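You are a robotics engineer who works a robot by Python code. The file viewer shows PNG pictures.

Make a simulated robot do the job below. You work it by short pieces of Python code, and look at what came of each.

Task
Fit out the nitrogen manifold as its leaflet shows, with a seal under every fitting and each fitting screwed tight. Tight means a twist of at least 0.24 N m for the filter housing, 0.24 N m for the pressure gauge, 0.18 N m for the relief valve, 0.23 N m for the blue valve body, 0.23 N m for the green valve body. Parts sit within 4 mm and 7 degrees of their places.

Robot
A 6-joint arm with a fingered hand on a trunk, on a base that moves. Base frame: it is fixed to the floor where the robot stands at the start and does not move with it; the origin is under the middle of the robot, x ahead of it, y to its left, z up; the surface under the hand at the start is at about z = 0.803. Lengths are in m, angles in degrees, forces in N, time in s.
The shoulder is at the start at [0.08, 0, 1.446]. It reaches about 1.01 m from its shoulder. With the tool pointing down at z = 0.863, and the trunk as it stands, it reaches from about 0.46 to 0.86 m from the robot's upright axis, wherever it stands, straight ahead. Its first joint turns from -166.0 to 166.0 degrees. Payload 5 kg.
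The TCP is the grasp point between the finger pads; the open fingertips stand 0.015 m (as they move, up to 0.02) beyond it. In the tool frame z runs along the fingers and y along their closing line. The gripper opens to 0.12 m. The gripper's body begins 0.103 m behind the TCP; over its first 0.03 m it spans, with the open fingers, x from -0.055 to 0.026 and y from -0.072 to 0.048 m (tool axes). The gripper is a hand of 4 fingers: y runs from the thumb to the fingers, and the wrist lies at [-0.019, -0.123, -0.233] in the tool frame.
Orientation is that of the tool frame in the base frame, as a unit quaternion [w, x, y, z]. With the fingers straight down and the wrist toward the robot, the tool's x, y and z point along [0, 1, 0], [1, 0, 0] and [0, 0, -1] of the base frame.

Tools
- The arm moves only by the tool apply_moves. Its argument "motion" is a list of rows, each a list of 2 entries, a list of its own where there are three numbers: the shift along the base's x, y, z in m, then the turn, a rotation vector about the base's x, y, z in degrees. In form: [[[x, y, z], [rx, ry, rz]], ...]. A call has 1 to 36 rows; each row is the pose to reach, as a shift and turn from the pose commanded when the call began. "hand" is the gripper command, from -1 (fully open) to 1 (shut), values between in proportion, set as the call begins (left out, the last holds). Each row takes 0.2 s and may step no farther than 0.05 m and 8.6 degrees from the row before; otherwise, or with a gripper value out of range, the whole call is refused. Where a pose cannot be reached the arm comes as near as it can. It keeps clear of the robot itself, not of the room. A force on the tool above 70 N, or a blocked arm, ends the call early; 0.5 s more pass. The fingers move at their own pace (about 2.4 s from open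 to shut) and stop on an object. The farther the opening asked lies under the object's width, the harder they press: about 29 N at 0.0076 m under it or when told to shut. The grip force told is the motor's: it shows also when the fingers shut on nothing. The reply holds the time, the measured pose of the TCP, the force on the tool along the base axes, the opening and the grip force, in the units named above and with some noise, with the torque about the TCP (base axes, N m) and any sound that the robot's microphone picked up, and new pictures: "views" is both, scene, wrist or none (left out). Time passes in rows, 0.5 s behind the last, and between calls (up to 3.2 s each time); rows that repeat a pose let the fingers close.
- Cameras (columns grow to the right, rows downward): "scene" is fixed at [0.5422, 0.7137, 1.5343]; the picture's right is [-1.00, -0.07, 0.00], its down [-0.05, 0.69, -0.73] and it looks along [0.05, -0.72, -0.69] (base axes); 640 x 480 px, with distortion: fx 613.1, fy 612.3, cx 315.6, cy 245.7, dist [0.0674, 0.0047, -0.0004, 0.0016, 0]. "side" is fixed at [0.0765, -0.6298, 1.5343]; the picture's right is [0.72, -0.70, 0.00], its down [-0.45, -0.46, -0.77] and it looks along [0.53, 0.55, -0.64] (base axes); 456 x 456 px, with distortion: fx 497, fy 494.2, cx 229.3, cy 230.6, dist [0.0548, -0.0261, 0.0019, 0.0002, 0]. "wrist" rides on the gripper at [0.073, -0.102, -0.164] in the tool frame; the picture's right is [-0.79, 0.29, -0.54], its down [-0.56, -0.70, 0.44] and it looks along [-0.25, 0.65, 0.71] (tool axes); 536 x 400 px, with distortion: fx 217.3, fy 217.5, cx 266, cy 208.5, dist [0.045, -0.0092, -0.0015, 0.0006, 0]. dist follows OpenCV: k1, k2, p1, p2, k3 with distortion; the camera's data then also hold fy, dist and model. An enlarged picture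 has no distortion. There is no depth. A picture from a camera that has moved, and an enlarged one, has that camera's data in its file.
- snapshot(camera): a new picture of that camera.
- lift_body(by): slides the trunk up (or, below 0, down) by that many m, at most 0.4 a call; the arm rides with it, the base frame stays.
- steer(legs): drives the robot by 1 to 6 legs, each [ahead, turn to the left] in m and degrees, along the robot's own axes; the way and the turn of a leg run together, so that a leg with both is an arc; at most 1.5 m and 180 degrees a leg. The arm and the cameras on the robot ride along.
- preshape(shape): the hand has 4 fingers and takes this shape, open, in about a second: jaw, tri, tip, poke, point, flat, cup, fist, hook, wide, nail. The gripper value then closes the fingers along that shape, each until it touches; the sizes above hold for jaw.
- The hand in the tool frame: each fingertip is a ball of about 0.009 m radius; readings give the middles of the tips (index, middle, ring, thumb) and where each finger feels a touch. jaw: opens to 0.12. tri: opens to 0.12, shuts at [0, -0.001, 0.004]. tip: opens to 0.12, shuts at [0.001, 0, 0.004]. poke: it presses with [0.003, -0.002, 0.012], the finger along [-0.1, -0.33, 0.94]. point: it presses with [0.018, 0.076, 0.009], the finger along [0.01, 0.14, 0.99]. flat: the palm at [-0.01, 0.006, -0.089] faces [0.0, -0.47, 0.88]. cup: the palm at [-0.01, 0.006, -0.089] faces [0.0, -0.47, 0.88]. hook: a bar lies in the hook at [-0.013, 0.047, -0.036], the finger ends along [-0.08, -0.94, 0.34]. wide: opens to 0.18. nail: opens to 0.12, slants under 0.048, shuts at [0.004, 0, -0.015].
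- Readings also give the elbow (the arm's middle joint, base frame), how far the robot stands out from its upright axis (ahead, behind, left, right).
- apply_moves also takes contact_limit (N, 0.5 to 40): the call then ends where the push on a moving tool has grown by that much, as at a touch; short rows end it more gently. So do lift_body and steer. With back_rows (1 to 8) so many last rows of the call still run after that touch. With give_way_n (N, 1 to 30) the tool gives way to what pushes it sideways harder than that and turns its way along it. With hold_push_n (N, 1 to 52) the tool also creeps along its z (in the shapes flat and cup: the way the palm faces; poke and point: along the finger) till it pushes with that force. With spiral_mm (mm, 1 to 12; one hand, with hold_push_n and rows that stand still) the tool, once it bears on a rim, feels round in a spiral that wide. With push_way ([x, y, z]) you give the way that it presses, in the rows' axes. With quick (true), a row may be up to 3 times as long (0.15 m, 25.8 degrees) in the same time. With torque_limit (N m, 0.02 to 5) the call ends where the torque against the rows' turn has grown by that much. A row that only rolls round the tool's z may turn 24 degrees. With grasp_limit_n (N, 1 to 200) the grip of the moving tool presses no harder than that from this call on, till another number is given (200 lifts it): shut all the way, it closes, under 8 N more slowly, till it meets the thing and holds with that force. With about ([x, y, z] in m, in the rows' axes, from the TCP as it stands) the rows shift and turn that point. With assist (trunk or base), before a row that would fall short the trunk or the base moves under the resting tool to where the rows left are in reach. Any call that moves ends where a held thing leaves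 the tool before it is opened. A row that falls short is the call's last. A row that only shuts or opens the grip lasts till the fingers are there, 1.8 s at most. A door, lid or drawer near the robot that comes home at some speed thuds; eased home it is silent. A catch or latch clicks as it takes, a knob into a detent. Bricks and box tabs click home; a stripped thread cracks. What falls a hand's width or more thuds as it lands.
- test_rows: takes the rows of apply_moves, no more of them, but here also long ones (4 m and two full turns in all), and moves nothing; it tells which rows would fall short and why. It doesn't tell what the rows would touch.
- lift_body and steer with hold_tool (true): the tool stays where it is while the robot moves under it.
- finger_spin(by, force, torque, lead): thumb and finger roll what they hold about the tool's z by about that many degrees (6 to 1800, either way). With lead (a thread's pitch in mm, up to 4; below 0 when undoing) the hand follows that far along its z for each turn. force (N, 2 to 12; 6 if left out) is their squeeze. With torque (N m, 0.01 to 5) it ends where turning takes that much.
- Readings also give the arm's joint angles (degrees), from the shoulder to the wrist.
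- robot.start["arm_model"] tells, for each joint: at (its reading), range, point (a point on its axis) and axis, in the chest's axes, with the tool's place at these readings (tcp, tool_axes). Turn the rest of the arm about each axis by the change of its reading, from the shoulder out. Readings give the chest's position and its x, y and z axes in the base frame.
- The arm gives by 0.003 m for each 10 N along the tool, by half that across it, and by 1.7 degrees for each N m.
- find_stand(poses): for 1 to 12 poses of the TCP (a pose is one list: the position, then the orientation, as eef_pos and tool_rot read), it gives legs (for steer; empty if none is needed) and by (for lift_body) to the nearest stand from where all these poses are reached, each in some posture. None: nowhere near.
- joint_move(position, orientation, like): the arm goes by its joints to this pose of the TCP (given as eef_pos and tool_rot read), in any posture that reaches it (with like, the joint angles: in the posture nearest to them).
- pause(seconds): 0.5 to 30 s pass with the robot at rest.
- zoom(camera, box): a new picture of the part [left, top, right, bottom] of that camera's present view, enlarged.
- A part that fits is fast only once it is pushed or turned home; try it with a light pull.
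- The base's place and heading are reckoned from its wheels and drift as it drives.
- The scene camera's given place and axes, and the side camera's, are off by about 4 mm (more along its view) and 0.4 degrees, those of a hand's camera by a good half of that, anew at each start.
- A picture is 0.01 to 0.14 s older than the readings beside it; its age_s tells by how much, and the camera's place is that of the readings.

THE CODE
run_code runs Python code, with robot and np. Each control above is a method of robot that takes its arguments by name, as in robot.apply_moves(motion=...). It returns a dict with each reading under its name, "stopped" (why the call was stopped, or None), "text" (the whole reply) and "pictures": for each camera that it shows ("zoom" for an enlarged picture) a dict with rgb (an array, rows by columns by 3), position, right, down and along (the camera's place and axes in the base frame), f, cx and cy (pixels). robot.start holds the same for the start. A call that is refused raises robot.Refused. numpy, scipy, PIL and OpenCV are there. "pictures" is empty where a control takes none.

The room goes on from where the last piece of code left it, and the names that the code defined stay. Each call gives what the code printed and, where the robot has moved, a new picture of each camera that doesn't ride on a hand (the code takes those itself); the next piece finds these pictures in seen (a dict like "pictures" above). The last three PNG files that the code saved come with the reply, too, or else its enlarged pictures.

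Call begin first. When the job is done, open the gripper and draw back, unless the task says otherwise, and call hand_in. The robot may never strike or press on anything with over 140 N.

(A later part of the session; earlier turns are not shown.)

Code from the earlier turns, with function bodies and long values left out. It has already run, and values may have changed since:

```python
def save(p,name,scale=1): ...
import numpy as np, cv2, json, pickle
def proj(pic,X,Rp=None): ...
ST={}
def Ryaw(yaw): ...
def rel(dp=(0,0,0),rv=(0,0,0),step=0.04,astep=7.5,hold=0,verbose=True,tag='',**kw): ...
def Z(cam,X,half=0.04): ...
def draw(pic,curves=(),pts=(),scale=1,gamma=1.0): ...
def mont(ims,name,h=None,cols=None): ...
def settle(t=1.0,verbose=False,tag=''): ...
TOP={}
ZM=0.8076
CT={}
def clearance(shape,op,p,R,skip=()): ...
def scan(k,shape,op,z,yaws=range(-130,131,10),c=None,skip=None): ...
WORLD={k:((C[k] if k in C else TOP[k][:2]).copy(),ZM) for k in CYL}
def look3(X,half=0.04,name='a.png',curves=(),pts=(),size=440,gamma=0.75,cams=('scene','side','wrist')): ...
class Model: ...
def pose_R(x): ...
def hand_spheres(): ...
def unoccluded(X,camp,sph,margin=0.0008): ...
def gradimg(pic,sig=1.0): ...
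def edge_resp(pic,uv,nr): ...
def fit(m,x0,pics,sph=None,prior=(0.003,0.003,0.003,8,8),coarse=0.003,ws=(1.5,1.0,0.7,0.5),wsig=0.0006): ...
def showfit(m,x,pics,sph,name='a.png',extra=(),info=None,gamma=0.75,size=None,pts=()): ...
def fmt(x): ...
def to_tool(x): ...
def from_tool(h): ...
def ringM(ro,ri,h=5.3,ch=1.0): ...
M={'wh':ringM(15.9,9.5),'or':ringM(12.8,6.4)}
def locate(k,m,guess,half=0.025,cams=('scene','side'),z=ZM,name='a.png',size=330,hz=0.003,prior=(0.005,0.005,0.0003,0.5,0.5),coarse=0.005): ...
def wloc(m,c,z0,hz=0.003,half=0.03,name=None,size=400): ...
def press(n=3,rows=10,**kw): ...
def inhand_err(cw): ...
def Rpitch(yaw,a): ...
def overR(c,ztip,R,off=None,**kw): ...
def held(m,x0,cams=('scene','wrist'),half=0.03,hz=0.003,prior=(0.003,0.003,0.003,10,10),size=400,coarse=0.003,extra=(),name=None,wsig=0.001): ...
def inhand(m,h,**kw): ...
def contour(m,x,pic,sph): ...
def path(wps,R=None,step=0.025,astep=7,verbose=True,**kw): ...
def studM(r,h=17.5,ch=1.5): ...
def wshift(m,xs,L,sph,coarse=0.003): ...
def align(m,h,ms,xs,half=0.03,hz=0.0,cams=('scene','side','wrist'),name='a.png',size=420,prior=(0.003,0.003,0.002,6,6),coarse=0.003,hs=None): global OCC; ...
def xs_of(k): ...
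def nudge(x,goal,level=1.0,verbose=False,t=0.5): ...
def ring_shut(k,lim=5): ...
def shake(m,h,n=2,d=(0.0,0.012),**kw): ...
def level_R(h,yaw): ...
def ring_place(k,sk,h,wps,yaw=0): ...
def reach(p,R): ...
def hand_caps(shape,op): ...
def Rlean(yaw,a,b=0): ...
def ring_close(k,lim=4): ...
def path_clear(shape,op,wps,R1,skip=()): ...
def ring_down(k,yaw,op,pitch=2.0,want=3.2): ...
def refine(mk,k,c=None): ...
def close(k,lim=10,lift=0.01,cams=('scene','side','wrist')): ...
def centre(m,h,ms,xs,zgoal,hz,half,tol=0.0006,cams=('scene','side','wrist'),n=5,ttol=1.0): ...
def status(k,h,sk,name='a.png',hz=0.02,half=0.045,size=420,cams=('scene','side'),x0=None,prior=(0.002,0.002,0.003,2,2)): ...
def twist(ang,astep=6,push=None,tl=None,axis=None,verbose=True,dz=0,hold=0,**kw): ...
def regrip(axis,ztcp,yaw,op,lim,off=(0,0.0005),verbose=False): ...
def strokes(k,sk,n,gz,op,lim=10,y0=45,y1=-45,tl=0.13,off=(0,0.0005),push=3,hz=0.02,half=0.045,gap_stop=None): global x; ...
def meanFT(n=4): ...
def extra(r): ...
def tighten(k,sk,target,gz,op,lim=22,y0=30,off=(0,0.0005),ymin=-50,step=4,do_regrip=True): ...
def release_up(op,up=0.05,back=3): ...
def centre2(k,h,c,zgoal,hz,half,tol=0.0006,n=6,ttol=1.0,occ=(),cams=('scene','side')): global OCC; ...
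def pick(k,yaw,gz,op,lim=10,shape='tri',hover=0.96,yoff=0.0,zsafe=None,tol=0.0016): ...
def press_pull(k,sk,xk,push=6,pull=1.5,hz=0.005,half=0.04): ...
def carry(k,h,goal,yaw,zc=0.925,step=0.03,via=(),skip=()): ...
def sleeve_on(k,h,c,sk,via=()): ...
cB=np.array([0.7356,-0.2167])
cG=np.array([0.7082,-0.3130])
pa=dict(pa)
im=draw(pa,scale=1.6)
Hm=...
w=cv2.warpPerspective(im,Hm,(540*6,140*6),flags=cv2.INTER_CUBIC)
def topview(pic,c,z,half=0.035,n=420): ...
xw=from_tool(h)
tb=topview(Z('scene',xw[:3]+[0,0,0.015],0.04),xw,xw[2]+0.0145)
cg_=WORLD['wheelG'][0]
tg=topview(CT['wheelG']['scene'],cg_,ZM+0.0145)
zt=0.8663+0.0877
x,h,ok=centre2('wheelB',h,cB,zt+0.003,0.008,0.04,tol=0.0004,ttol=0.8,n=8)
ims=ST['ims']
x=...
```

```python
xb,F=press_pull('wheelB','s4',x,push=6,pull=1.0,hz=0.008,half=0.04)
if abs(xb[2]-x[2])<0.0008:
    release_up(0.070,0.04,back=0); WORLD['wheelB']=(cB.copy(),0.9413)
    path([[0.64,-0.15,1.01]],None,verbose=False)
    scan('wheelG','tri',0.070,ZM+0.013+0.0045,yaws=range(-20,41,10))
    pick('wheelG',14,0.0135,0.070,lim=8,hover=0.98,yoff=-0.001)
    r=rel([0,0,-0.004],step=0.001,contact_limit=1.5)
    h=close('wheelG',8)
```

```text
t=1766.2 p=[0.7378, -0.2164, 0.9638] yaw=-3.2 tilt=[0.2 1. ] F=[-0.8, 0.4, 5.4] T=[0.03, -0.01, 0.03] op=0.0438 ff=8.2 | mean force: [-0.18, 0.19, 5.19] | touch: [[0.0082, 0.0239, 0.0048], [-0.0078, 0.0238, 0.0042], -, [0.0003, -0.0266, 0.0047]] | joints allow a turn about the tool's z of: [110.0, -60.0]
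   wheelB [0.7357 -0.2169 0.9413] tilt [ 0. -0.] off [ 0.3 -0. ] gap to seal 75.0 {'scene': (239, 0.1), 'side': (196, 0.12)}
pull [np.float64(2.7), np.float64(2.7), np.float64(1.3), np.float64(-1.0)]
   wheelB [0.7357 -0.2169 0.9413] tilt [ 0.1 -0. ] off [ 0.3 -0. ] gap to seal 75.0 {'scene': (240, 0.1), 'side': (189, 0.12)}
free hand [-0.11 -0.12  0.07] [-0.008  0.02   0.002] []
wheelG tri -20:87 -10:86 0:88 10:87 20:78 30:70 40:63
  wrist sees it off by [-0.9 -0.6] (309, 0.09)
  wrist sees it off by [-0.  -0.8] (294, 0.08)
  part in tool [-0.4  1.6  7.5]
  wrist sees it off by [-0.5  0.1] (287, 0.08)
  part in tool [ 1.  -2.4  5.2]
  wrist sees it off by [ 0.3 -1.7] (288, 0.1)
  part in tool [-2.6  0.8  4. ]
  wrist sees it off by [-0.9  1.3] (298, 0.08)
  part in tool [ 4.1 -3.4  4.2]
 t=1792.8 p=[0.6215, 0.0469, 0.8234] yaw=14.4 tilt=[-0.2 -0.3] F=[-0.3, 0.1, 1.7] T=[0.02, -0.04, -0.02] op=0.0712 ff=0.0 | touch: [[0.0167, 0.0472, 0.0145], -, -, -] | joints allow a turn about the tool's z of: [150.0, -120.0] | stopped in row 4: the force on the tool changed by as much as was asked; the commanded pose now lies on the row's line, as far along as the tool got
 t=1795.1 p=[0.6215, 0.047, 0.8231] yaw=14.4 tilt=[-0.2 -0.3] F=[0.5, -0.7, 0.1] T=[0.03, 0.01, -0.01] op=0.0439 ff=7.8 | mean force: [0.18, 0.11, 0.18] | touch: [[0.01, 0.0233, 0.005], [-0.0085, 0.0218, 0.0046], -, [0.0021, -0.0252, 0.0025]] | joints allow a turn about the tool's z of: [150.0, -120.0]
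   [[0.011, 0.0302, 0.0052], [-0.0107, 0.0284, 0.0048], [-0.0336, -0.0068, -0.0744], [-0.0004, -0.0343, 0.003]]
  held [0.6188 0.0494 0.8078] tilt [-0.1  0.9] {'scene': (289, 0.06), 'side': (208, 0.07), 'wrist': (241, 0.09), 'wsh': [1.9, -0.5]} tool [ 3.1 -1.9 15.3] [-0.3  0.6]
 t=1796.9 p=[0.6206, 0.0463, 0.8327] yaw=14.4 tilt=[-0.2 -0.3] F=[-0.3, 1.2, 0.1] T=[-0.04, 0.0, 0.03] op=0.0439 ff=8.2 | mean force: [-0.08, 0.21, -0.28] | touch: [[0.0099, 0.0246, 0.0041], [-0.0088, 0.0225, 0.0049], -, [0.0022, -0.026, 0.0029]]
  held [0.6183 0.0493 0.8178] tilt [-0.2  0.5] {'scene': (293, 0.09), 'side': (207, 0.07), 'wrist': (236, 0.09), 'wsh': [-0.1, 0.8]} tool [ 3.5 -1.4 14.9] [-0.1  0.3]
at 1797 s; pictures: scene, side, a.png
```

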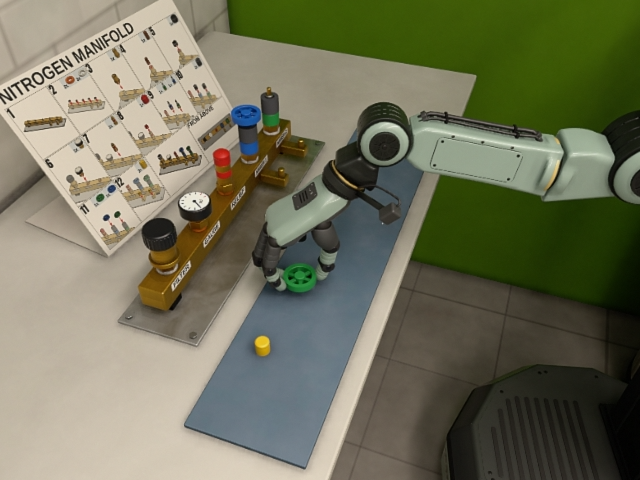

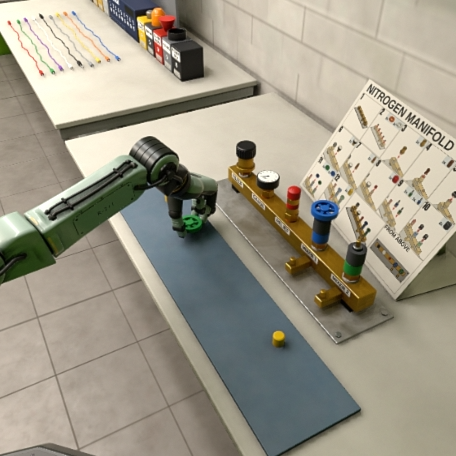

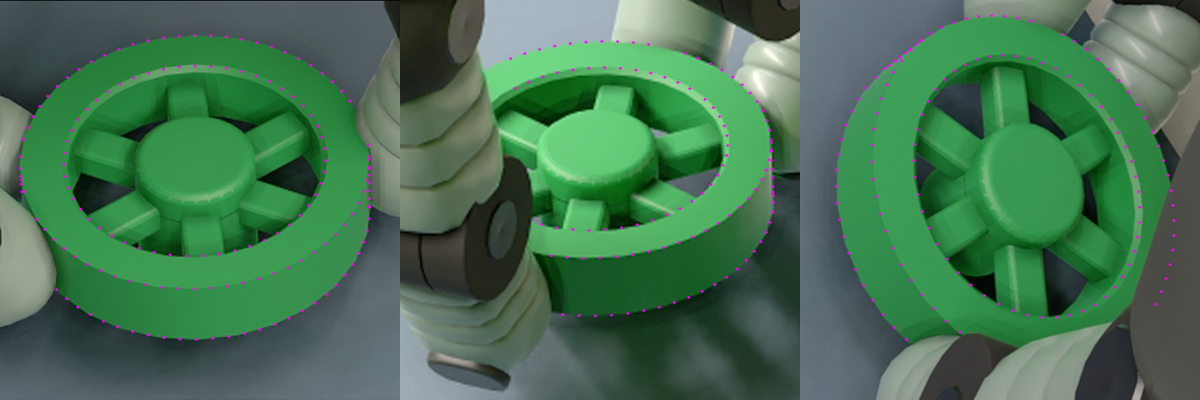

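```python
path([ST['p']+[0,0,0.04]],None,step=0.008); settle(2.0)
x,h=held(M['wheel'],from_tool(h),cams=('scene','side','wrist'),half=0.032,hz=0.009,wsig=0.002,name='a.png')
tv=topview(Z('scene',x[:3]+[0,0,0.015],0.04),x,x[2]+0.0145,n=420)
for a in range(0,180,10): cv2.line(tv,(int(210+150*np.cos(np.radians(a))),int(210-150*np.sin(np.radians(a)))),(int(210+(200 if a%30==0 else 170)*np.cos(np.radians(a))),int(210-(200 if a%30==0 else 170)*np.sin(np.radians(a)))),(255,255,255),1)
save(tv,'b.png')
```

```text
t=1799.1 p=[0.6201, 0.0472, 0.8739] yaw=14.4 tilt=[-0.2 -0.3] F=[-0.6, -0.5, -1.0] T=[0.04, 0.05, 0.0] op=0.0439 ff=8.3 | mean force: [0.09, 0.32, -0.18] | touch: [[0.0089, 0.0237, 0.0043], [-0.0088, 0.0223, 0.0046], -, [0.0022, -0.0257, 0.0036]]
  held [0.6186 0.0491 0.8585] tilt [-0.1  0.7] {'scene': (283, 0.07), 'side': (205, 0.08), 'wrist': (234, 0.09), 'wsh': [0.2, 0.6]} tool [ 2.2 -0.8 15.4] [-0.3  0.5]
at 1801 s; pictures: scene, side, a.png, b.png
```

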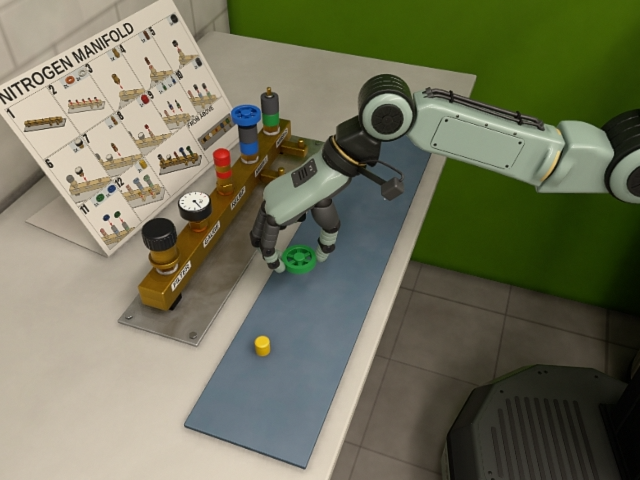

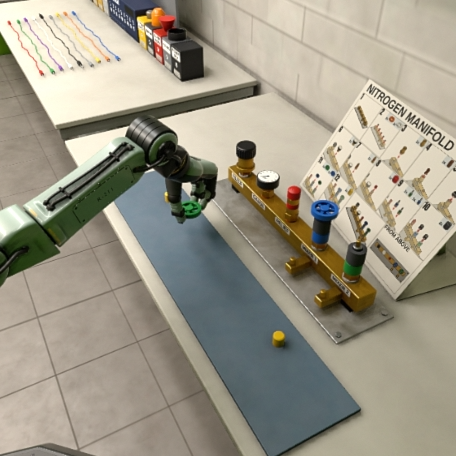

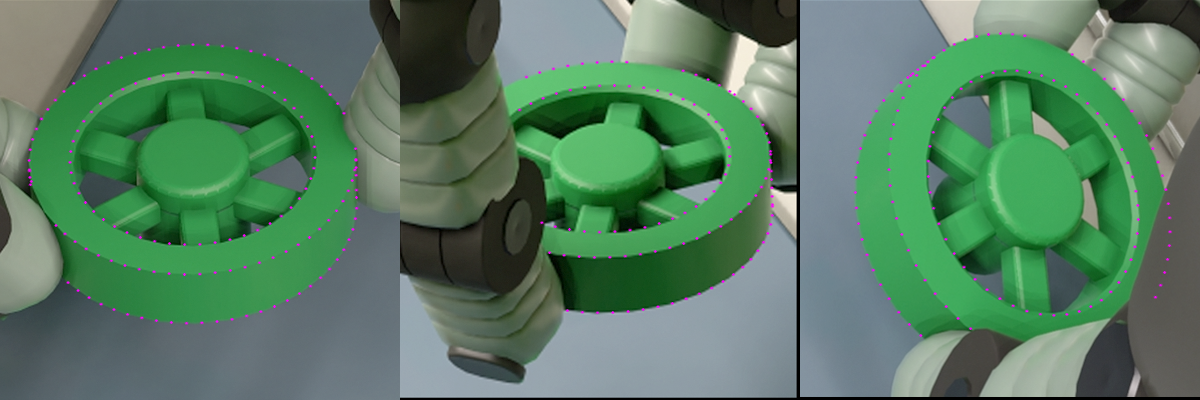

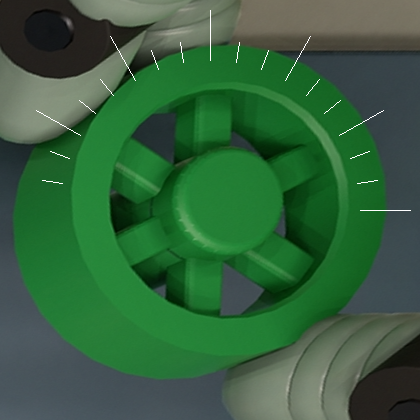

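```python
path([ST['p']+[0,0,0.05]],None,step=0.008,verbose=False)
carry('wheelG',h,np.r_[cG,0.8663+0.096],-12.6,zc=0.972,via=[(0.60,-0.12),(0.60,-0.29)],step=0.025)
x,h,ok=centre2('wheelG',h,cG,zt+0.003,0.008,0.04,tol=0.0004,ttol=0.8,n=8); ims=ST['ims']
if ok:
    r=rel([0,0,-0.019],step=0.0015,contact_limit=3); r=settle(0.5,True)
    x=status('wheelG',h,'s5',hz=0.008,name=None,half=0.04); print('foot under the stem top',zt-x[2]); mont(ims+ST['ims'],'a.png',360,4)
```

```text
clearance (0.019868879056890346, 'vG', np.float64(0.93))
 t=1812.9 p=[0.7074, -0.3154, 0.979] yaw=-12.8 tilt=[ 0.3 -0.5] F=[-0.1, -0.5, -1.3] T=[0.04, 0.01, -0.02] op=0.0438 ff=8.7 | mean force: [-0.02, 0.29, -0.41] | touch: [[0.0103, 0.023, 0.0038], [-0.0092, 0.0218, 0.0042], -, [0.0021, -0.0263, 0.0029]]
  part [0.7069 -0.3126 0.9636] tilt [-0.9  0.6] off [-1.3  0.4] {'scene': (230, 0.14), 'side': (208, 0.11)}
  part [0.7095 -0.3128 0.9565] tilt [-0.2 -0.3] off [1.3 0.2] {'scene': (239, 0.12), 'side': (216, 0.11)}
  part [0.7081 -0.3141 0.9578] tilt [-0.3 -0.3] off [-0.1 -1.1] {'scene': (251, 0.13), 'side': (209, 0.12)}
  part [0.7081 -0.3132 0.9575] tilt [-0.2 -0.3] off [-0.1 -0.2] {'scene': (245, 0.14), 'side': (210, 0.14)}
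 t=1819.2 p=[0.7094, -0.315, 0.9564] yaw=-12.7 tilt=[1.3 0.4] F=[-0.1, -0.1, 0.9] T=[0.01, 0.01, 0.01] op=0.0438 ff=8.1 | touch: [[0.0095, 0.0228, 0.004], [-0.0095, 0.0212, 0.0038], -, [0.0011, -0.0261, 0.0028]] | joints allow a turn about the tool's z of: [110.0, -60.0] | stopped in row 13: the force on the tool changed by as much as was asked; the commanded pose now lies on the row's line, as far along as the tool got
 t=1819.7 p=[0.7095, -0.315, 0.9564] yaw=-12.7 tilt=[1.3 0.4] F=[0.1, -0.3, 1.1] T=[0.0, 0.03, 0.03] op=0.0438 ff=7.7 | mean force: [0.18, -0.09, 1.11] | touch: [[0.01, 0.0233, 0.0043], [-0.0094, 0.0224, 0.0037], -, [0.0005, -0.0258, 0.0032]]
   wheelG [0.7078 -0.3127 0.9412] tilt [ 0.  -0.4] off [-0.1  0.4] gap to seal 74.9 {'scene': (250, 0.14), 'side': (208, 0.13)}
foot under the stem top 0.012822081120355877
at 1820 s; pictures: scene, side, a.png
```

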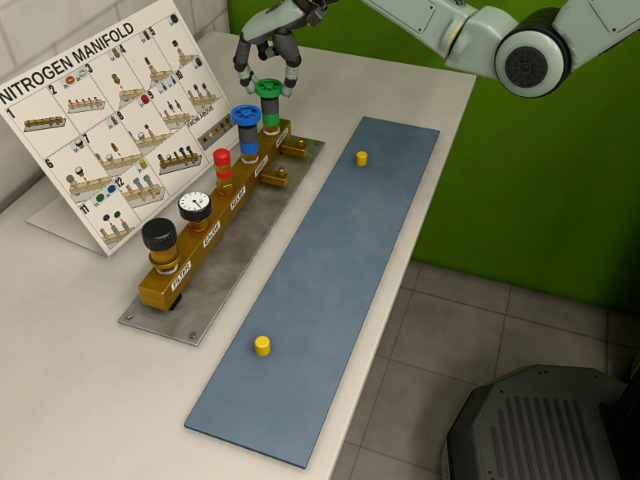

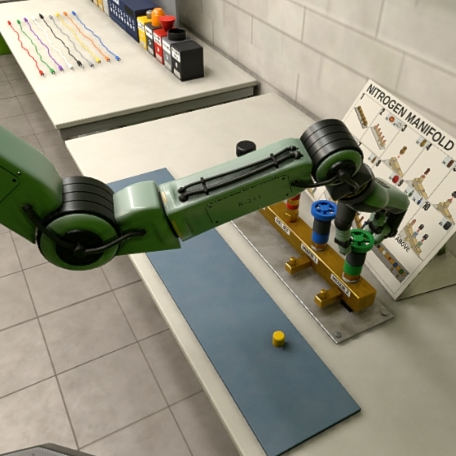

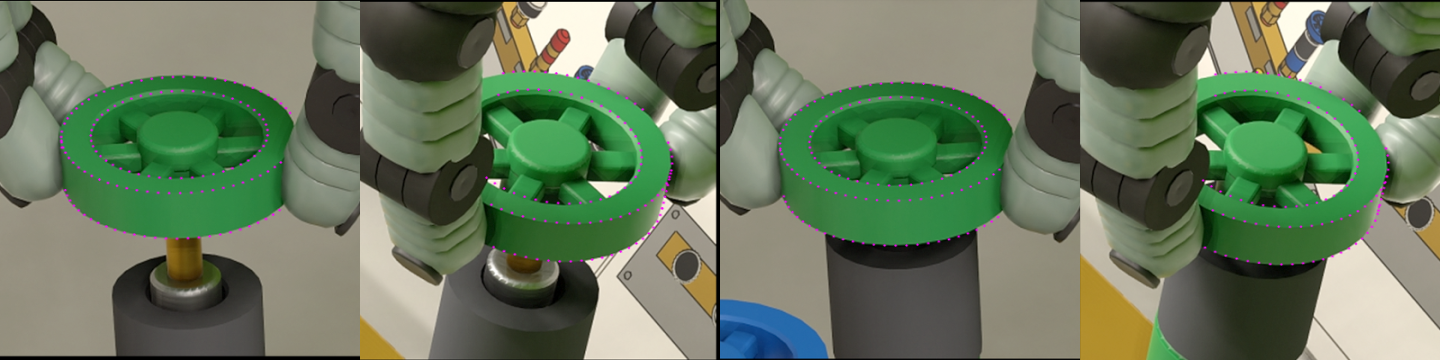

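```python
r=press(5,8); snapped='snap' in r['text']
if not snapped: r=press(9,8); snapped='snap' in r['text']
xb,F=press_pull('wheelG','s5',x,push=6,pull=1.5,hz=0.008,half=0.04)
print(snapped)
if snapped and abs(xb[2]-x[2])<0.0008:
    release_up(0.070,0.045,back=0); WORLD['wheelG']=(cG.copy(),0.9413)
ZO=0.839
for o in ['o1','o2']:
    for sh in ['tip','tri']:
        print(o,end=' '); scan('y1',sh,0.034,ZO+0.014+0.0045,c=TOP[o][:2],yaws=range(-130,131,10))
```

```text
t=1821.5 p=[0.7092, -0.3151, 0.9561] yaw=-12.8 tilt=[1.3 0.3] F=[0.0, -1.9, 4.3] T=[-0.03, 0.04, 0.02] op=0.044 ff=7.6 | mean force: [0.59, -1.25, 3.73] | touch: [[0.0104, 0.024, 0.0041], [-0.0094, 0.0219, 0.0037], -, [0.0004, -0.0261, 0.0023]] | joints allow a turn about the tool's z of: [110.0, -60.0] | heard: snap
 t=1823.3 p=[0.7095, -0.3151, 0.9559] yaw=-12.7 tilt=[1.3 0.3] F=[0.0, -1.7, 4.3] T=[0.03, 0.02, 0.01] op=0.044 ff=7.6 | mean force: [-0.04, -1.73, 5.28] | touch: [[0.0104, 0.0249, 0.0039], [-0.0092, 0.0217, 0.0041], -, [0.0014, -0.0256, 0.0033]] | joints allow a turn about the tool's z of: [110.0, -60.0]
   wheelG [0.7077 -0.3125 0.9412] tilt [1.1 0.8] off [-0.2  0.6] gap to seal 74.9 {'scene': (222, 0.1), 'side': (206, 0.12)}
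pull [np.float64(2.3), np.float64(2.9), np.float64(1.2), np.float64(-0.4), np.float64(-2.9)]
   wheelG [0.7076 -0.3125 0.9412] tilt [1.1 0.9] off [-0.3  0.6] gap to seal 74.9 {'scene': (204, 0.09), 'side': (204, 0.12)}
True
free hand [ 0.02 -0.01 -0.05] [ 0.    -0.002 -0.005] []
o1 y1 tip -130:13 -120:16 -110:17 -100:17 -90:15 -80:9 -70:3 -60:-4 -50:-9 -40:-14 -30:-19 -20:-20 -10:-17 0:-16 10:-15 20:-20 30:-24 40:-22 50:-16 60:-12 70:-9 80:-9 90:-7 100:-6 110:-5 120:-6 130:-12
o1 y1 tri -130:13 -120:16 -110:17 -100:17 -90:11 -80:7 -70:2 -60:-4 -50:-12 -40:-18 -30:-21 -20:-19 -10:-19 0:-22 10:-18 20:-20 30:-24 40:-22 50:-16 60:-12 70:-9 80:-9 90:-7 100:-6 110:-5 120:-6 130:-12
o2 y1 tip -130:13 -120:16 -110:17 -100:17 -90:15 -80:9 -70:3 -60:-4 -50:-9 -40:-14 -30:-19 -20:-20 -10:-16 0:-15 10:-14 20:-20 30:-24 40:-22 50:-15 60:-11 70:-9 80:-8 90:-7 100:-6 110:-5 120:-6 130:-13
o2 y1 tri -130:13 -120:16 -110:17 -100:17 -90:12 -80:7 -70:3 -60:-4 -50:-12 -40:-18 -30:-21 -20:-19 -10:-19 0:-21 10:-18 20:-20 30:-24 40:-22 50:-15 60:-11 70:-9 80:-8 90:-7 100:-6 110:-5 120:-6 130:-13
at 1834 s; pictures: scene, side, a.png
```

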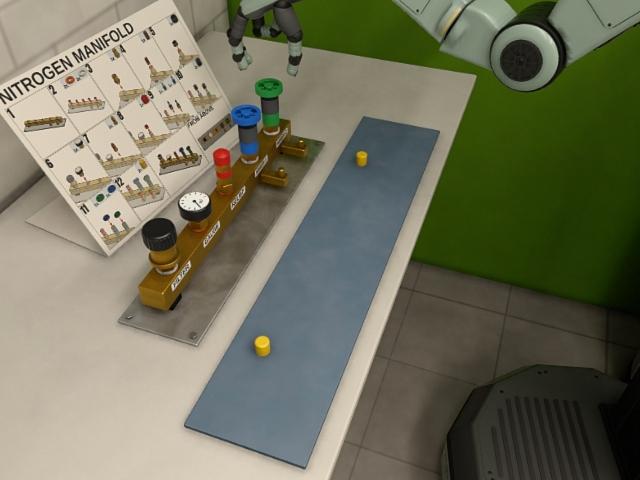

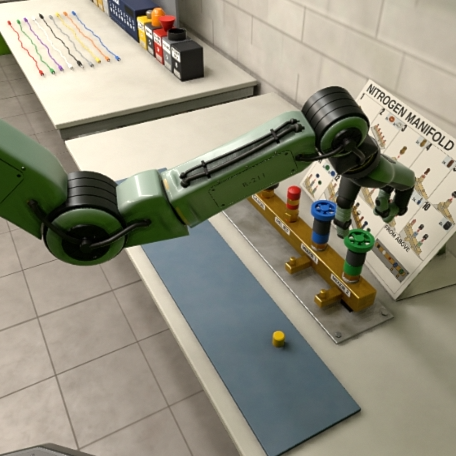

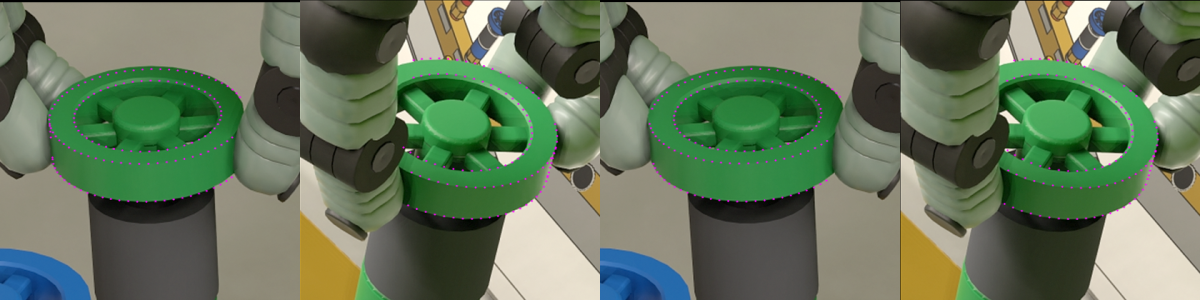

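```python
path([[0.60,-0.29,1.0]],Ryaw(-20),verbose=False)
for o in ['o2','o1']:
    for roll in [0,-8,8]:
        R=Rlean(-104,0,roll); cl=[clearance('tri',0.036,np.r_[TOP[o][:2],ZO+0.0135+dz]-R@[0,0,0.0045],R,('y1','y2')) for dz in np.arange(0,0.15,0.01)]
        print(o,roll,(R[:,2]).round(2),min(cl),reach(np.r_[TOP[o][:2],ZO+0.018],R)[:70].strip())
pick('y2',-20,0.0135,0.040,lim=8,hover=0.93,yoff=0.0,tol=0.002)
h=close('y2',8)
```

```text
o2 0 [ 0.  0. -1.] (0.017138076006055162, 'wheelG') every row is in reach
o2 -8 [-0.14  0.03 -0.99] (0.0014902369834313076, 'wheelG') every row is in reach
o2 8 [ 0.14 -0.03 -0.99] (0.020529402404879486, 'bar') every row is in reach
o1 0 [ 0.  0. -1.] (0.016933967139884622, 'wheelB') every row is in reach
o1 -8 [-0.14  0.03 -0.99] (0.0013085697733451786, 'wheelB') every row is in reach
o1 8 [ 0.14 -0.03 -0.99] (0.020353022725759028, 'bar') every row is in reach
  wrist sees it off by [1.4 0.8] (168, 0.11)
  wrist sees it off by [-0.8  0.3] (166, 0.07)
  part in tool [ 0.6 -0.7  6.4]
  wrist sees it off by [0.5 0.8] (163, 0.19)
  part in tool [ 0.  -0.2  3.4]
 t=1849.6 p=[0.529, -0.2934, 0.8245] yaw=-20.0 tilt=[0. 0.] F=[-0.4, -0.5, 0.4] T=[0.03, 0.02, 0.0] op=0.0113 ff=7.8 | mean force: [0.07, -0.02, -0.05] | touch: [[0.0067, 0.0059, 0.0039], [-0.0058, 0.0077, 0.0037], -, [-0.0011, -0.0114, 0.0035]] | joints allow a turn about the tool's z of: [160.0, -120.0]
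   [[0.0117, 0.0114, 0.0052], [-0.0104, 0.0115, 0.004], [-0.0331, -0.0061, -0.0755], [0.0, -0.0184, 0.0037]]
  held [0.5265 -0.2936 0.8079] tilt [-0.4  1.6] {'scene': (97, 0.09), 'side': (70, 0.08), 'wrist': (94, 0.12), 'wsh': [-0.7, -0.8]} tool [-1.  -2.3 16.6] [0.9 1.4]
 t=1851.2 p=[0.5287, -0.2947, 0.8352] yaw=-20.0 tilt=[0. 0.] F=[0.1, -0.3, -1.2] T=[0.03, 0.03, -0.03] op=0.01 ff=8.2 | mean force: [0.11, 0.16, 0.15] | touch: [[0.0068, 0.0056, 0.0048], [-0.0067, 0.0086, 0.0033], -, [0.0005, -0.0096, 0.0033]]
  held [0.5268 -0.2930 0.8175] tilt [-0.8  1. ] {'scene': (91, 0.12), 'side': (64, 0.08), 'wrist': (90, 0.11), 'wsh': [-1.5, 0.5]} tool [ 0.9 -2.4 17.7] [1.1 0.6]
at 1851 s; pictures: scene, side, a.png
```

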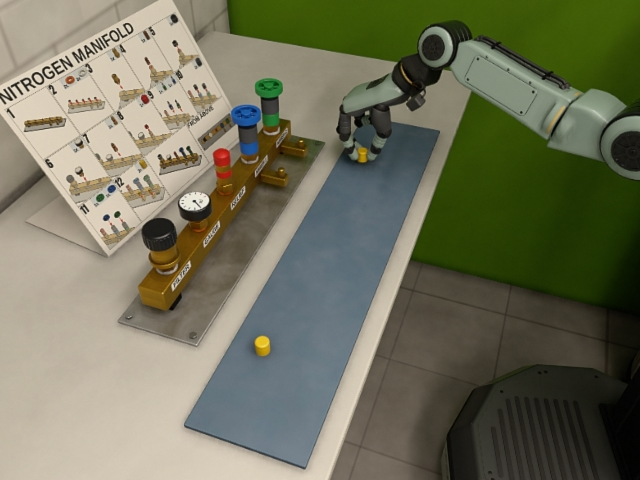

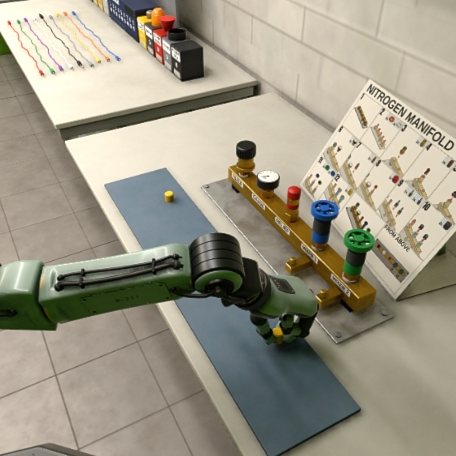

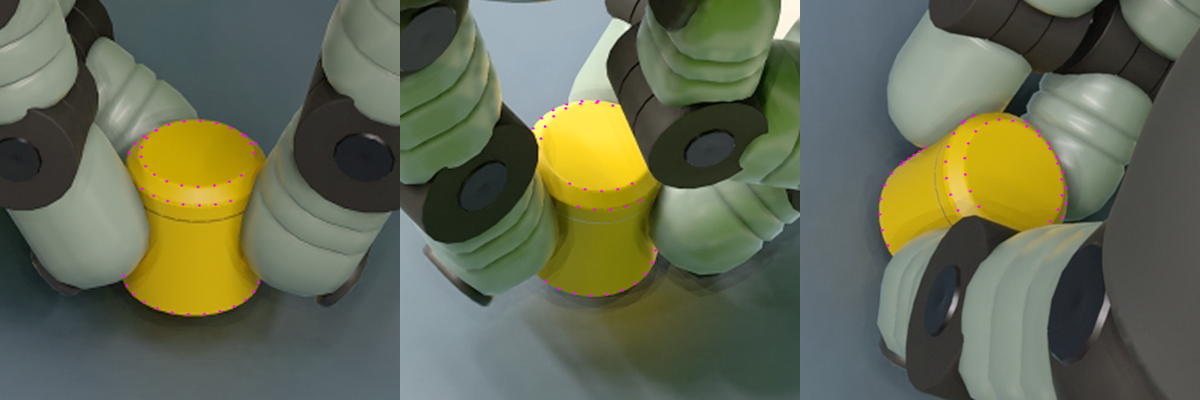

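```python
def to_outlet(k,h,o,turn_at):
    c=TOP[o][:2]; Rh=level_R(h,-104)
    path([ST['p']+[0,0,0.045]],None,step=0.008,verbose=False)
    wp=[np.r_[turn_at,0.866]-Rh@h[0]]; print(path_clear('tri',0.015,wp,Rh,(k,))); path(wp,Rh,step=0.025,verbose=False)
    x,h=held(M['y'],from_tool(h),cams=('scene','side','wrist'),half=0.028,hz=0.01,wsig=0.002,name='b.png')
    wp=[np.r_[c+[-0.04,0.0115],0.866]-Rh@h[0],np.r_[c,0.864]-Rh@h[0]]; cl=path_clear('tri',0.015,wp,Rh,(k,)); print(cl)
    if cl[0]<0.01: raise RuntimeError('near')
    path(wp,Rh,step=0.012,contact_limit=6)
    return h
h=to_outlet('y2',h,'o2',(0.55,-0.27))
M['nip']=Model([(0,0),(5.9,0),(5.9,14.3),(4.4,16),(0,16)],[(5.9,0),(4.5,16),(5.9,14.3)],[(5.9,0,14.3)])
xo=np.r_[TOP['o2'][:2],ZO,0,0]
x=align(M['y'],h,M['nip'],xo,half=0.032,hz=0.0,coarse=0.003,prior=(0.003,0.003,0.002,2,2))
```

```text
(0.0894295998905646, 'wheelB', np.float64(1.0))
  held [0.5464 -0.2693 0.8661] tilt [1.3 0.9] {'scene': (60, 0.03), 'wrist': (109, 0.07), 'wsh': [-1.8, -0.0]} tool [-1.1 -2.4 16.3] [2.4 1.4]
(0.01854411319877384, 'wheelG', np.float64(1.0))
 t=1863.3 p=[0.649, -0.298, 0.8799] yaw=-104.1 tilt=[ 0.9 -1. ] F=[-0.2, -0.3, -0.6] T=[0.03, -0.02, 0.0] op=0.0096 ff=8.3 | mean force: [0.09, -0.04, -0.22] | touch: [[0.0088, 0.0072, 0.0038], [-0.0056, 0.0075, 0.0041], -, [0.0001, -0.0098, 0.0039]]
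  part [0.6492 -0.2979 0.8632] tilt [ 1.9 -2.6] off [ 1.2 -2.4] {'scene': (54, 0.08), 'wrist': (83, 0.07), 'wsh': [0.0, -0.0], 'tie': {'wrist': (30, 0.07), 'wsh': [-0.9, 1.0]}}
at 1863 s; pictures: scene, side, b.png, a.png
```

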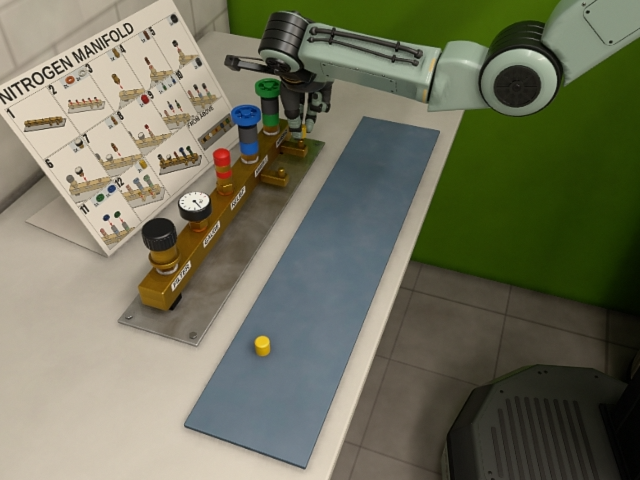

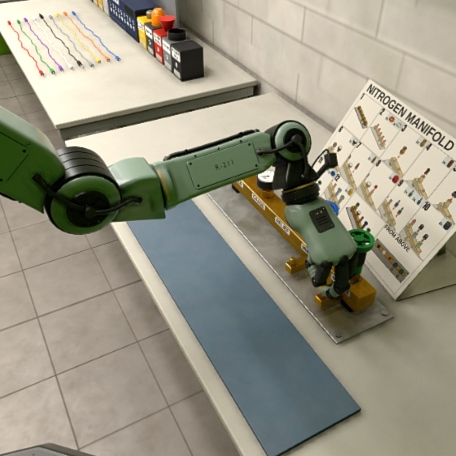

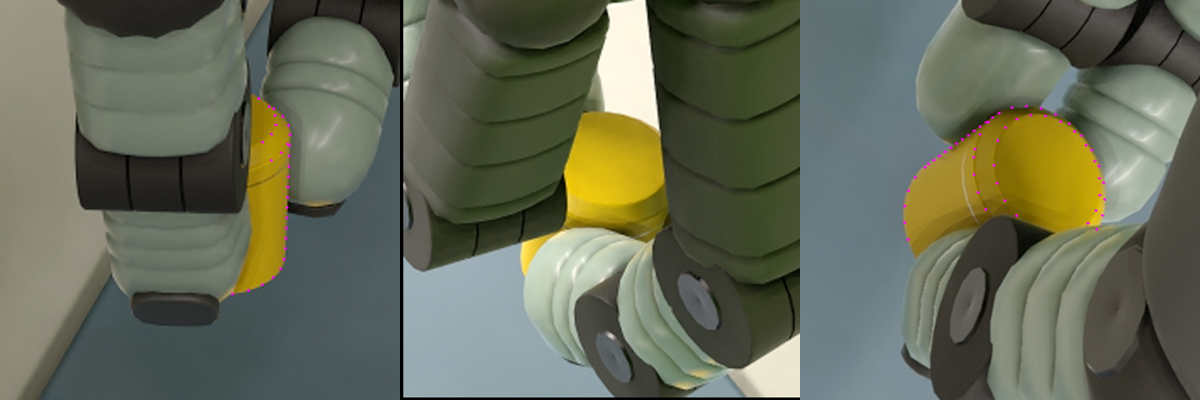

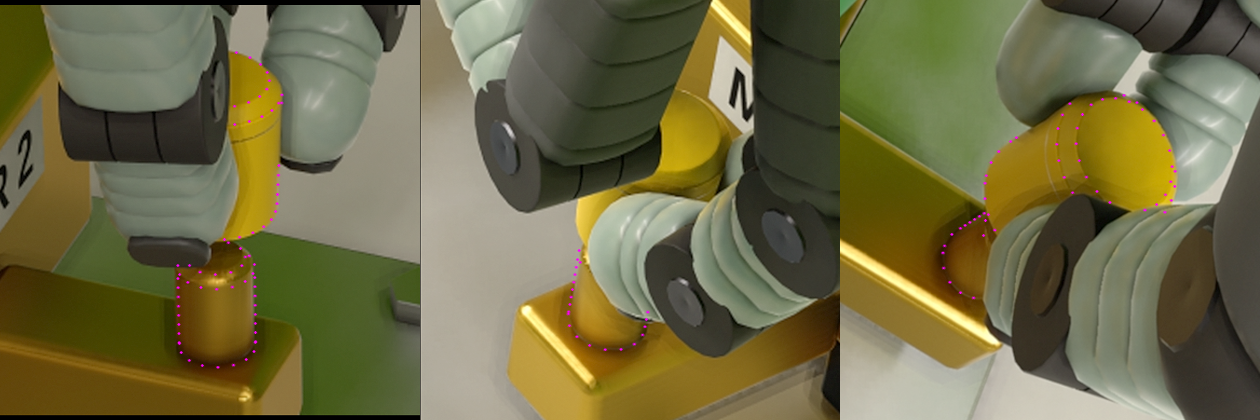

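```python
import inspect
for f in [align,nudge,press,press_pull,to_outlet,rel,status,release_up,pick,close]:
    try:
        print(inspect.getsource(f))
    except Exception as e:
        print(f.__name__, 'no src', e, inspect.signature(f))
print(ST['p'], x, h, xo)
look3(np.array([0.648,-0.2955,0.862]),0.04,'a.png')
```

```text
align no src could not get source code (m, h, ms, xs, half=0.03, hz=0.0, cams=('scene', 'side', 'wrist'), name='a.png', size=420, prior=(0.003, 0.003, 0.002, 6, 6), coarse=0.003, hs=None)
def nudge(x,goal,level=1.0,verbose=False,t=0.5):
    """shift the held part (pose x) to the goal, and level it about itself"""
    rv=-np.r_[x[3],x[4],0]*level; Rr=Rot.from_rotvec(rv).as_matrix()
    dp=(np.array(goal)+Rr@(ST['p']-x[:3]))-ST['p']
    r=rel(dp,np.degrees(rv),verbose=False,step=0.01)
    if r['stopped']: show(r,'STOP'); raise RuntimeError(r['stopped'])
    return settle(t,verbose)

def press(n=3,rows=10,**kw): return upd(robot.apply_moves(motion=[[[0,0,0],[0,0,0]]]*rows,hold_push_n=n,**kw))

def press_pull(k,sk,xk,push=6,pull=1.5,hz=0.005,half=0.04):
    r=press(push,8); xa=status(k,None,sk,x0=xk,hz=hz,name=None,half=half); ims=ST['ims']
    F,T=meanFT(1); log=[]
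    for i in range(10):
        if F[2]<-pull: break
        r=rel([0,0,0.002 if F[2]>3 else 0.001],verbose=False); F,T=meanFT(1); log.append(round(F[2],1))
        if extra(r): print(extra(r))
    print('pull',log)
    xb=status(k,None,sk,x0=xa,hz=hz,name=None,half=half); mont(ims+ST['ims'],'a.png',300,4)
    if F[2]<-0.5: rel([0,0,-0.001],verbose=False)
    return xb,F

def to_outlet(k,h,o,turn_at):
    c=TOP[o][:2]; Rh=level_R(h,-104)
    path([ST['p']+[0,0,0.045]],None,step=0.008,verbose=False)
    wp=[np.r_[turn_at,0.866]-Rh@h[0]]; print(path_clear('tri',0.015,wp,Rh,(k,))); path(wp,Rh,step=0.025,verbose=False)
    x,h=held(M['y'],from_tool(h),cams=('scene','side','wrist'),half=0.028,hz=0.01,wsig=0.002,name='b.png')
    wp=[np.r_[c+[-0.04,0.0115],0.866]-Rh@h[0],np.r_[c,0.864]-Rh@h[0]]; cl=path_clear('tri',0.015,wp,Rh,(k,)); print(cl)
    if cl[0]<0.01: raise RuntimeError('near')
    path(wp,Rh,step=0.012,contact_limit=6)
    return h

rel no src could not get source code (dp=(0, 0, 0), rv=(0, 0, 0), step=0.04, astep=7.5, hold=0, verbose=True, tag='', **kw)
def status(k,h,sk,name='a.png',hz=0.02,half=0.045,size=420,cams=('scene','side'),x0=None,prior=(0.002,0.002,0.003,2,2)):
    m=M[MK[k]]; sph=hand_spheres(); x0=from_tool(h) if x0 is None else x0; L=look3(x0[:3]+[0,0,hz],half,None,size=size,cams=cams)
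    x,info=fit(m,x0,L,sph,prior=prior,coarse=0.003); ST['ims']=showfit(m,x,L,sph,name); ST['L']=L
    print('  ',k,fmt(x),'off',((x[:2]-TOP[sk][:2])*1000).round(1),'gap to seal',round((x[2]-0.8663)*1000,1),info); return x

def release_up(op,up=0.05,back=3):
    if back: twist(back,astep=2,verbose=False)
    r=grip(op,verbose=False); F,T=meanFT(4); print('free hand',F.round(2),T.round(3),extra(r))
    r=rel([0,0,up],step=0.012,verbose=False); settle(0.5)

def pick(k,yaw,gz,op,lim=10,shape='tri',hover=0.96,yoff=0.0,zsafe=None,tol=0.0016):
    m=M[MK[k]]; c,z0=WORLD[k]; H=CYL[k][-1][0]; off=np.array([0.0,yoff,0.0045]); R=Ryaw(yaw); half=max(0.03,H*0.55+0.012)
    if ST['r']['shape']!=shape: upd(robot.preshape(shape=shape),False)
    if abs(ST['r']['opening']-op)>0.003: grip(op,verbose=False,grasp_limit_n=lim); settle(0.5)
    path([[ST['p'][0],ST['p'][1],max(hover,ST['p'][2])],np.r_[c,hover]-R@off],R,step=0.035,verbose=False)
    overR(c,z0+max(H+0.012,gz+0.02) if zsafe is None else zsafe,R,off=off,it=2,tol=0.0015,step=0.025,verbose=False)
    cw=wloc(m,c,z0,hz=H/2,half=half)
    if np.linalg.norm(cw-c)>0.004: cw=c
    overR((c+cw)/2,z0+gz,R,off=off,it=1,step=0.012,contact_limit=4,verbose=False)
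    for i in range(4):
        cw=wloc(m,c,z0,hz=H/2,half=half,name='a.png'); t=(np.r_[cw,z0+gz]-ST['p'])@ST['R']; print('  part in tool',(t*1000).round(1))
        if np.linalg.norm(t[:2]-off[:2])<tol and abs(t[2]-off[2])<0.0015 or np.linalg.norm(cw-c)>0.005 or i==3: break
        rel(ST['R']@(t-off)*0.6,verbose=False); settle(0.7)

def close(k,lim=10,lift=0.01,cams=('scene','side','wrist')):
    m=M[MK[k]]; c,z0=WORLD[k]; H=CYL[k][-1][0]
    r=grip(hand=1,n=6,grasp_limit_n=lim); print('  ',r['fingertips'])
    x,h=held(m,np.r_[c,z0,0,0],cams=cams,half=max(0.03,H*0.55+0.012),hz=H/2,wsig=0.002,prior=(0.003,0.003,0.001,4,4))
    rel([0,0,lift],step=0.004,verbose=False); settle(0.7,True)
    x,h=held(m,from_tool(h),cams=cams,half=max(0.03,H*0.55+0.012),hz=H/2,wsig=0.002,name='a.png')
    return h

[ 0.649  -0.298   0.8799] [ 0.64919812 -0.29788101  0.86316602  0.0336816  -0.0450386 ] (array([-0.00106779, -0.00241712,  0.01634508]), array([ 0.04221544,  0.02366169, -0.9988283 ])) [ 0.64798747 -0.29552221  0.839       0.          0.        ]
at 1863 s; pictures: a.png
```

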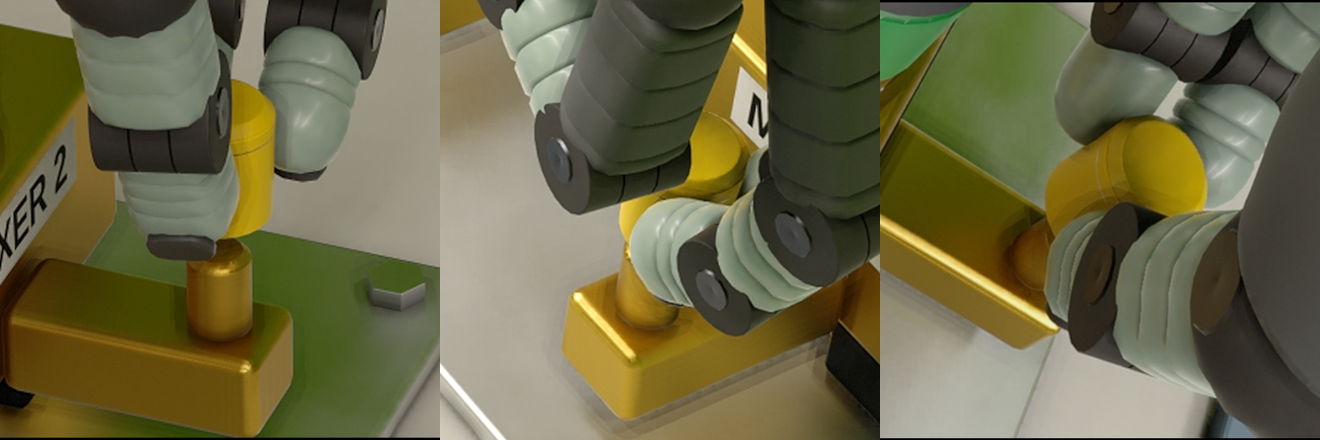

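```python
nudge(x,np.r_[TOP['o2'][:2],0.8585],level=0.5,t=0.8)
x=align(M['y'],h,M['nip'],xo,half=0.032,prior=(.003,.003,.002,2,2))
print(ST['p'],x)
```

```text
part [0.6475 -0.2954 0.8587] tilt [0.9 1. ] off [-0.5  0.1] {'scene': (55, 0.08), 'wrist': (83, 0.13), 'wsh': [-0.0, -0.0], 'tie': {'wrist': (23, 0.07), 'wsh': [-1.7, 1.2]}}
[ 0.6488 -0.2957  0.8759] [ 0.64752174 -0.29542056  0.85869288  0.0154188   0.0171134 ]
at 1865 s; pictures: scene, side, a.png
```

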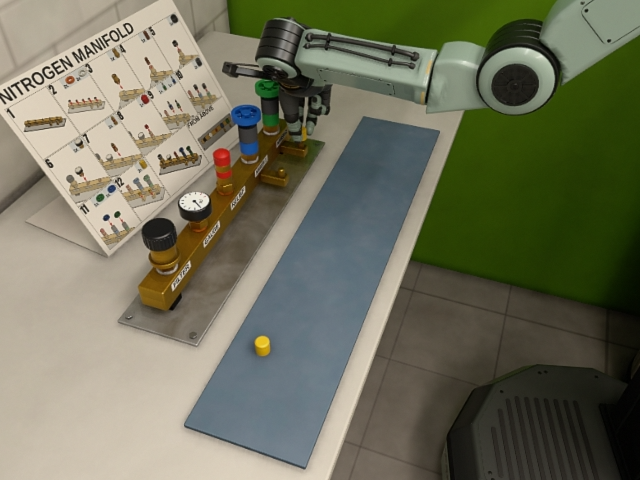

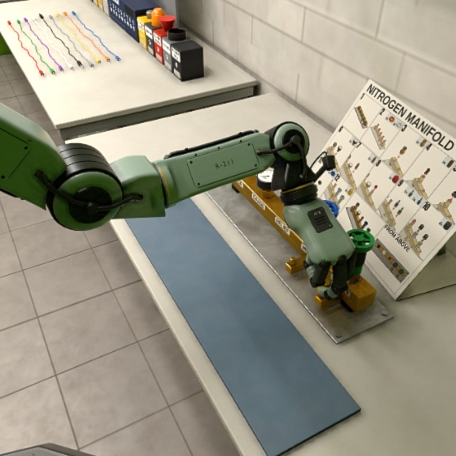

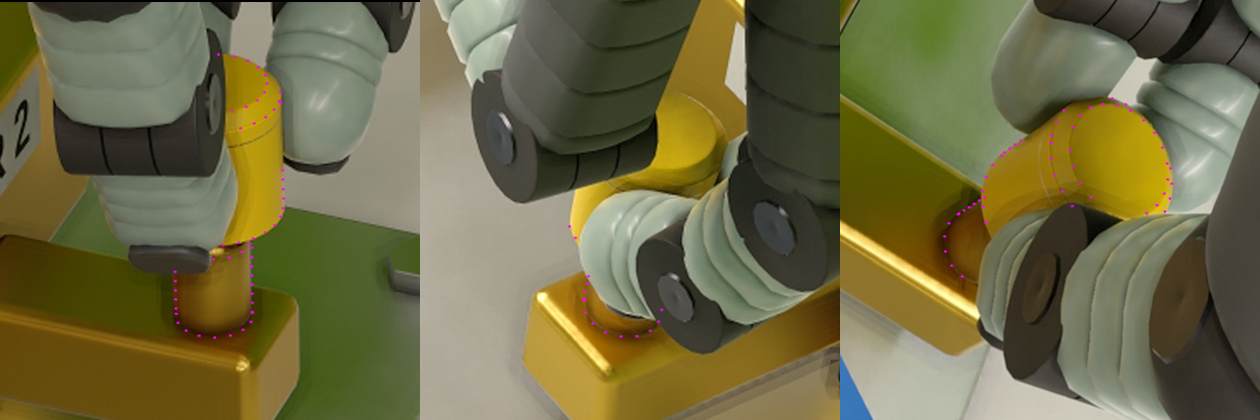

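```python
F0,T0=meanFT(3); print(F0.round(2))
r=rel([0.0003,0,-0.017],step=0.003,contact_limit=3); print(extra(r))
F,T=meanFT(3); print(F.round(2),T.round(3),ST['p'])
xs=status('y2',h,'o2',hz=0.01,half=0.032,cams=('scene','side','wrist'))
```

```text
[-0.02 -0.07  0.04]
 t=1867.7 p=[0.6487, -0.2958, 0.8587] yaw=-104.0 tilt=[-0.5 -2.2] F=[-0.6, -0.7, 0.8] T=[0.01, -0.02, 0.02] op=0.0105 ff=7.7 | touch: [[0.0071, 0.0058, 0.004], [-0.0056, 0.007, 0.0039], -, [-0.0005, -0.0103, 0.0031]] | joints allow a turn about the tool's z of: [20.0, -160.0]
[]
[-0.01  0.08 -0.01] [0.    0.    0.013] [ 0.6489 -0.2959  0.8586]
   y2 [0.6474 -0.2945 0.8422] tilt [-0.8  1.5] off [-0.5  1. ] gap to seal -24.1 {'scene': (57, 0.06), 'wrist': (84, 0.12), 'wsh': [-1.8, 0.8]}
at 1869 s; pictures: scene, side, a.png
```

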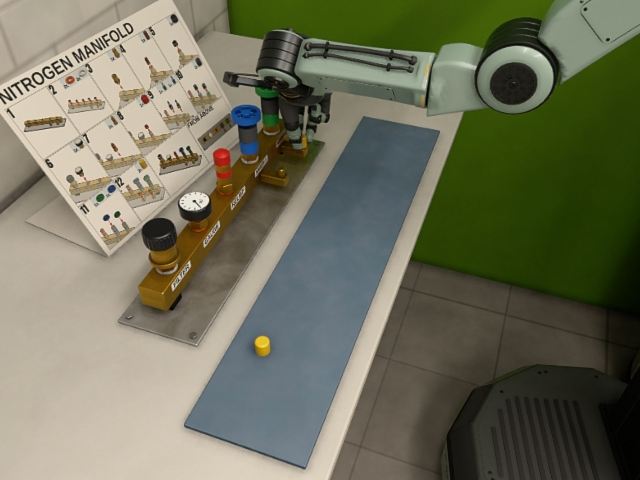

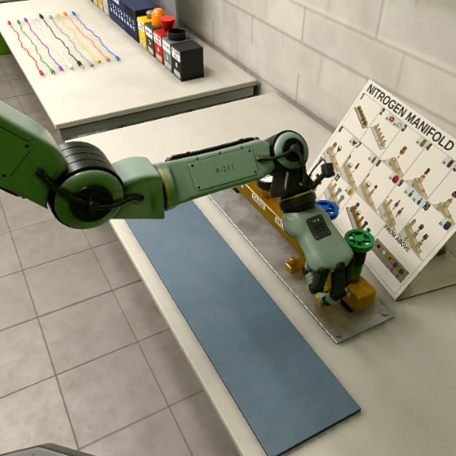

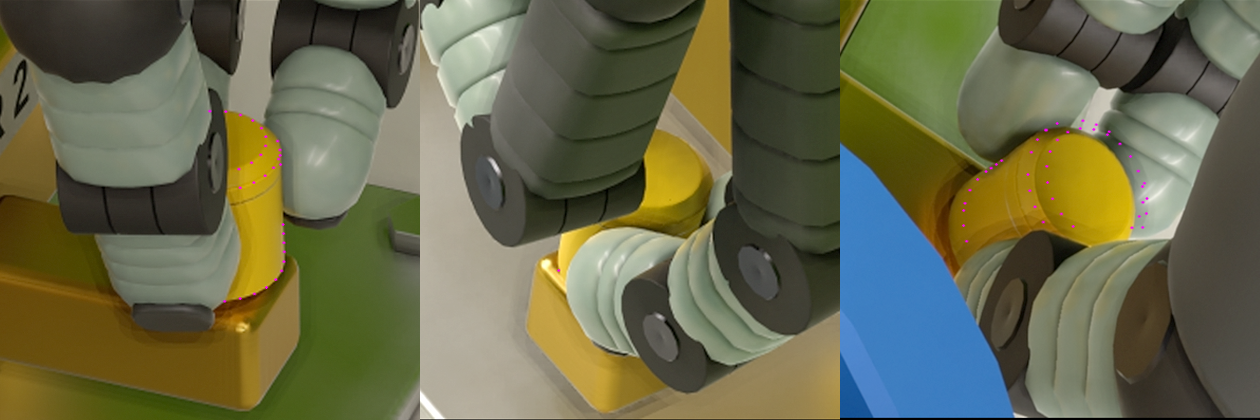

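```python
r=press(5,10); print(extra(r), r['text'][-400:])
F,T=meanFT(3); print(F.round(2),T.round(3),ST['p'])
xs=status('y2',h,'o2',hz=0.01,half=0.032,cams=('scene','side','wrist'))
```

```text
t=1871.4 p=[0.6484, -0.2961, 0.8559] yaw=-104.1 tilt=[-0.4 -2.3] F=[-0.4, 1.6, 5.3] T=[0.05, -0.02, 0.01] op=0.0111 ff=8.1 | mean force: [-0.65, 0.39, 3.93] | touch: [[0.0076, 0.0057, 0.0045], [-0.0055, 0.0072, 0.0028], -, [-0.0001, -0.0102, 0.003]] | joints allow a turn about the tool's z of: [20.0, -160.0]
[] 3]]
joint angles: [15.7, 35.1, 0.0, 52.8, -39.3, -87.2, 90.2]
elbow: [0.336, -0.0716, 1.134]
joints allow a turn about the tool's z of: [20.0, -160.0]
trunk travel left (down, up): [-0.725, 0.115]
robot x, y, heading: [0.0008, 0.0033, 0.1]
stands out: [0.769, 0.296, 0.338, 0.353]
chest position: [-0.0008, 0.0001, 1.4452]
chest axes: [[1.0, 0.0, 0.0005], [0.0, 1.0, -0.0002], [-0.0005, 0.0002, 1.0]]
[-0.47  0.35  4.47] [ 0.027 -0.02   0.007] [ 0.6485 -0.2961  0.8559]
   y2 [0.6477 -0.2955 0.8397] tilt [-0.6  0.9] off [-0.3  0. ] gap to seal -26.6 {'scene': (53, 0.05), 'wrist': (81, 0.1), 'wsh': [-1.1, 0.4]}
at 1873 s; pictures: scene, side, a.png
```

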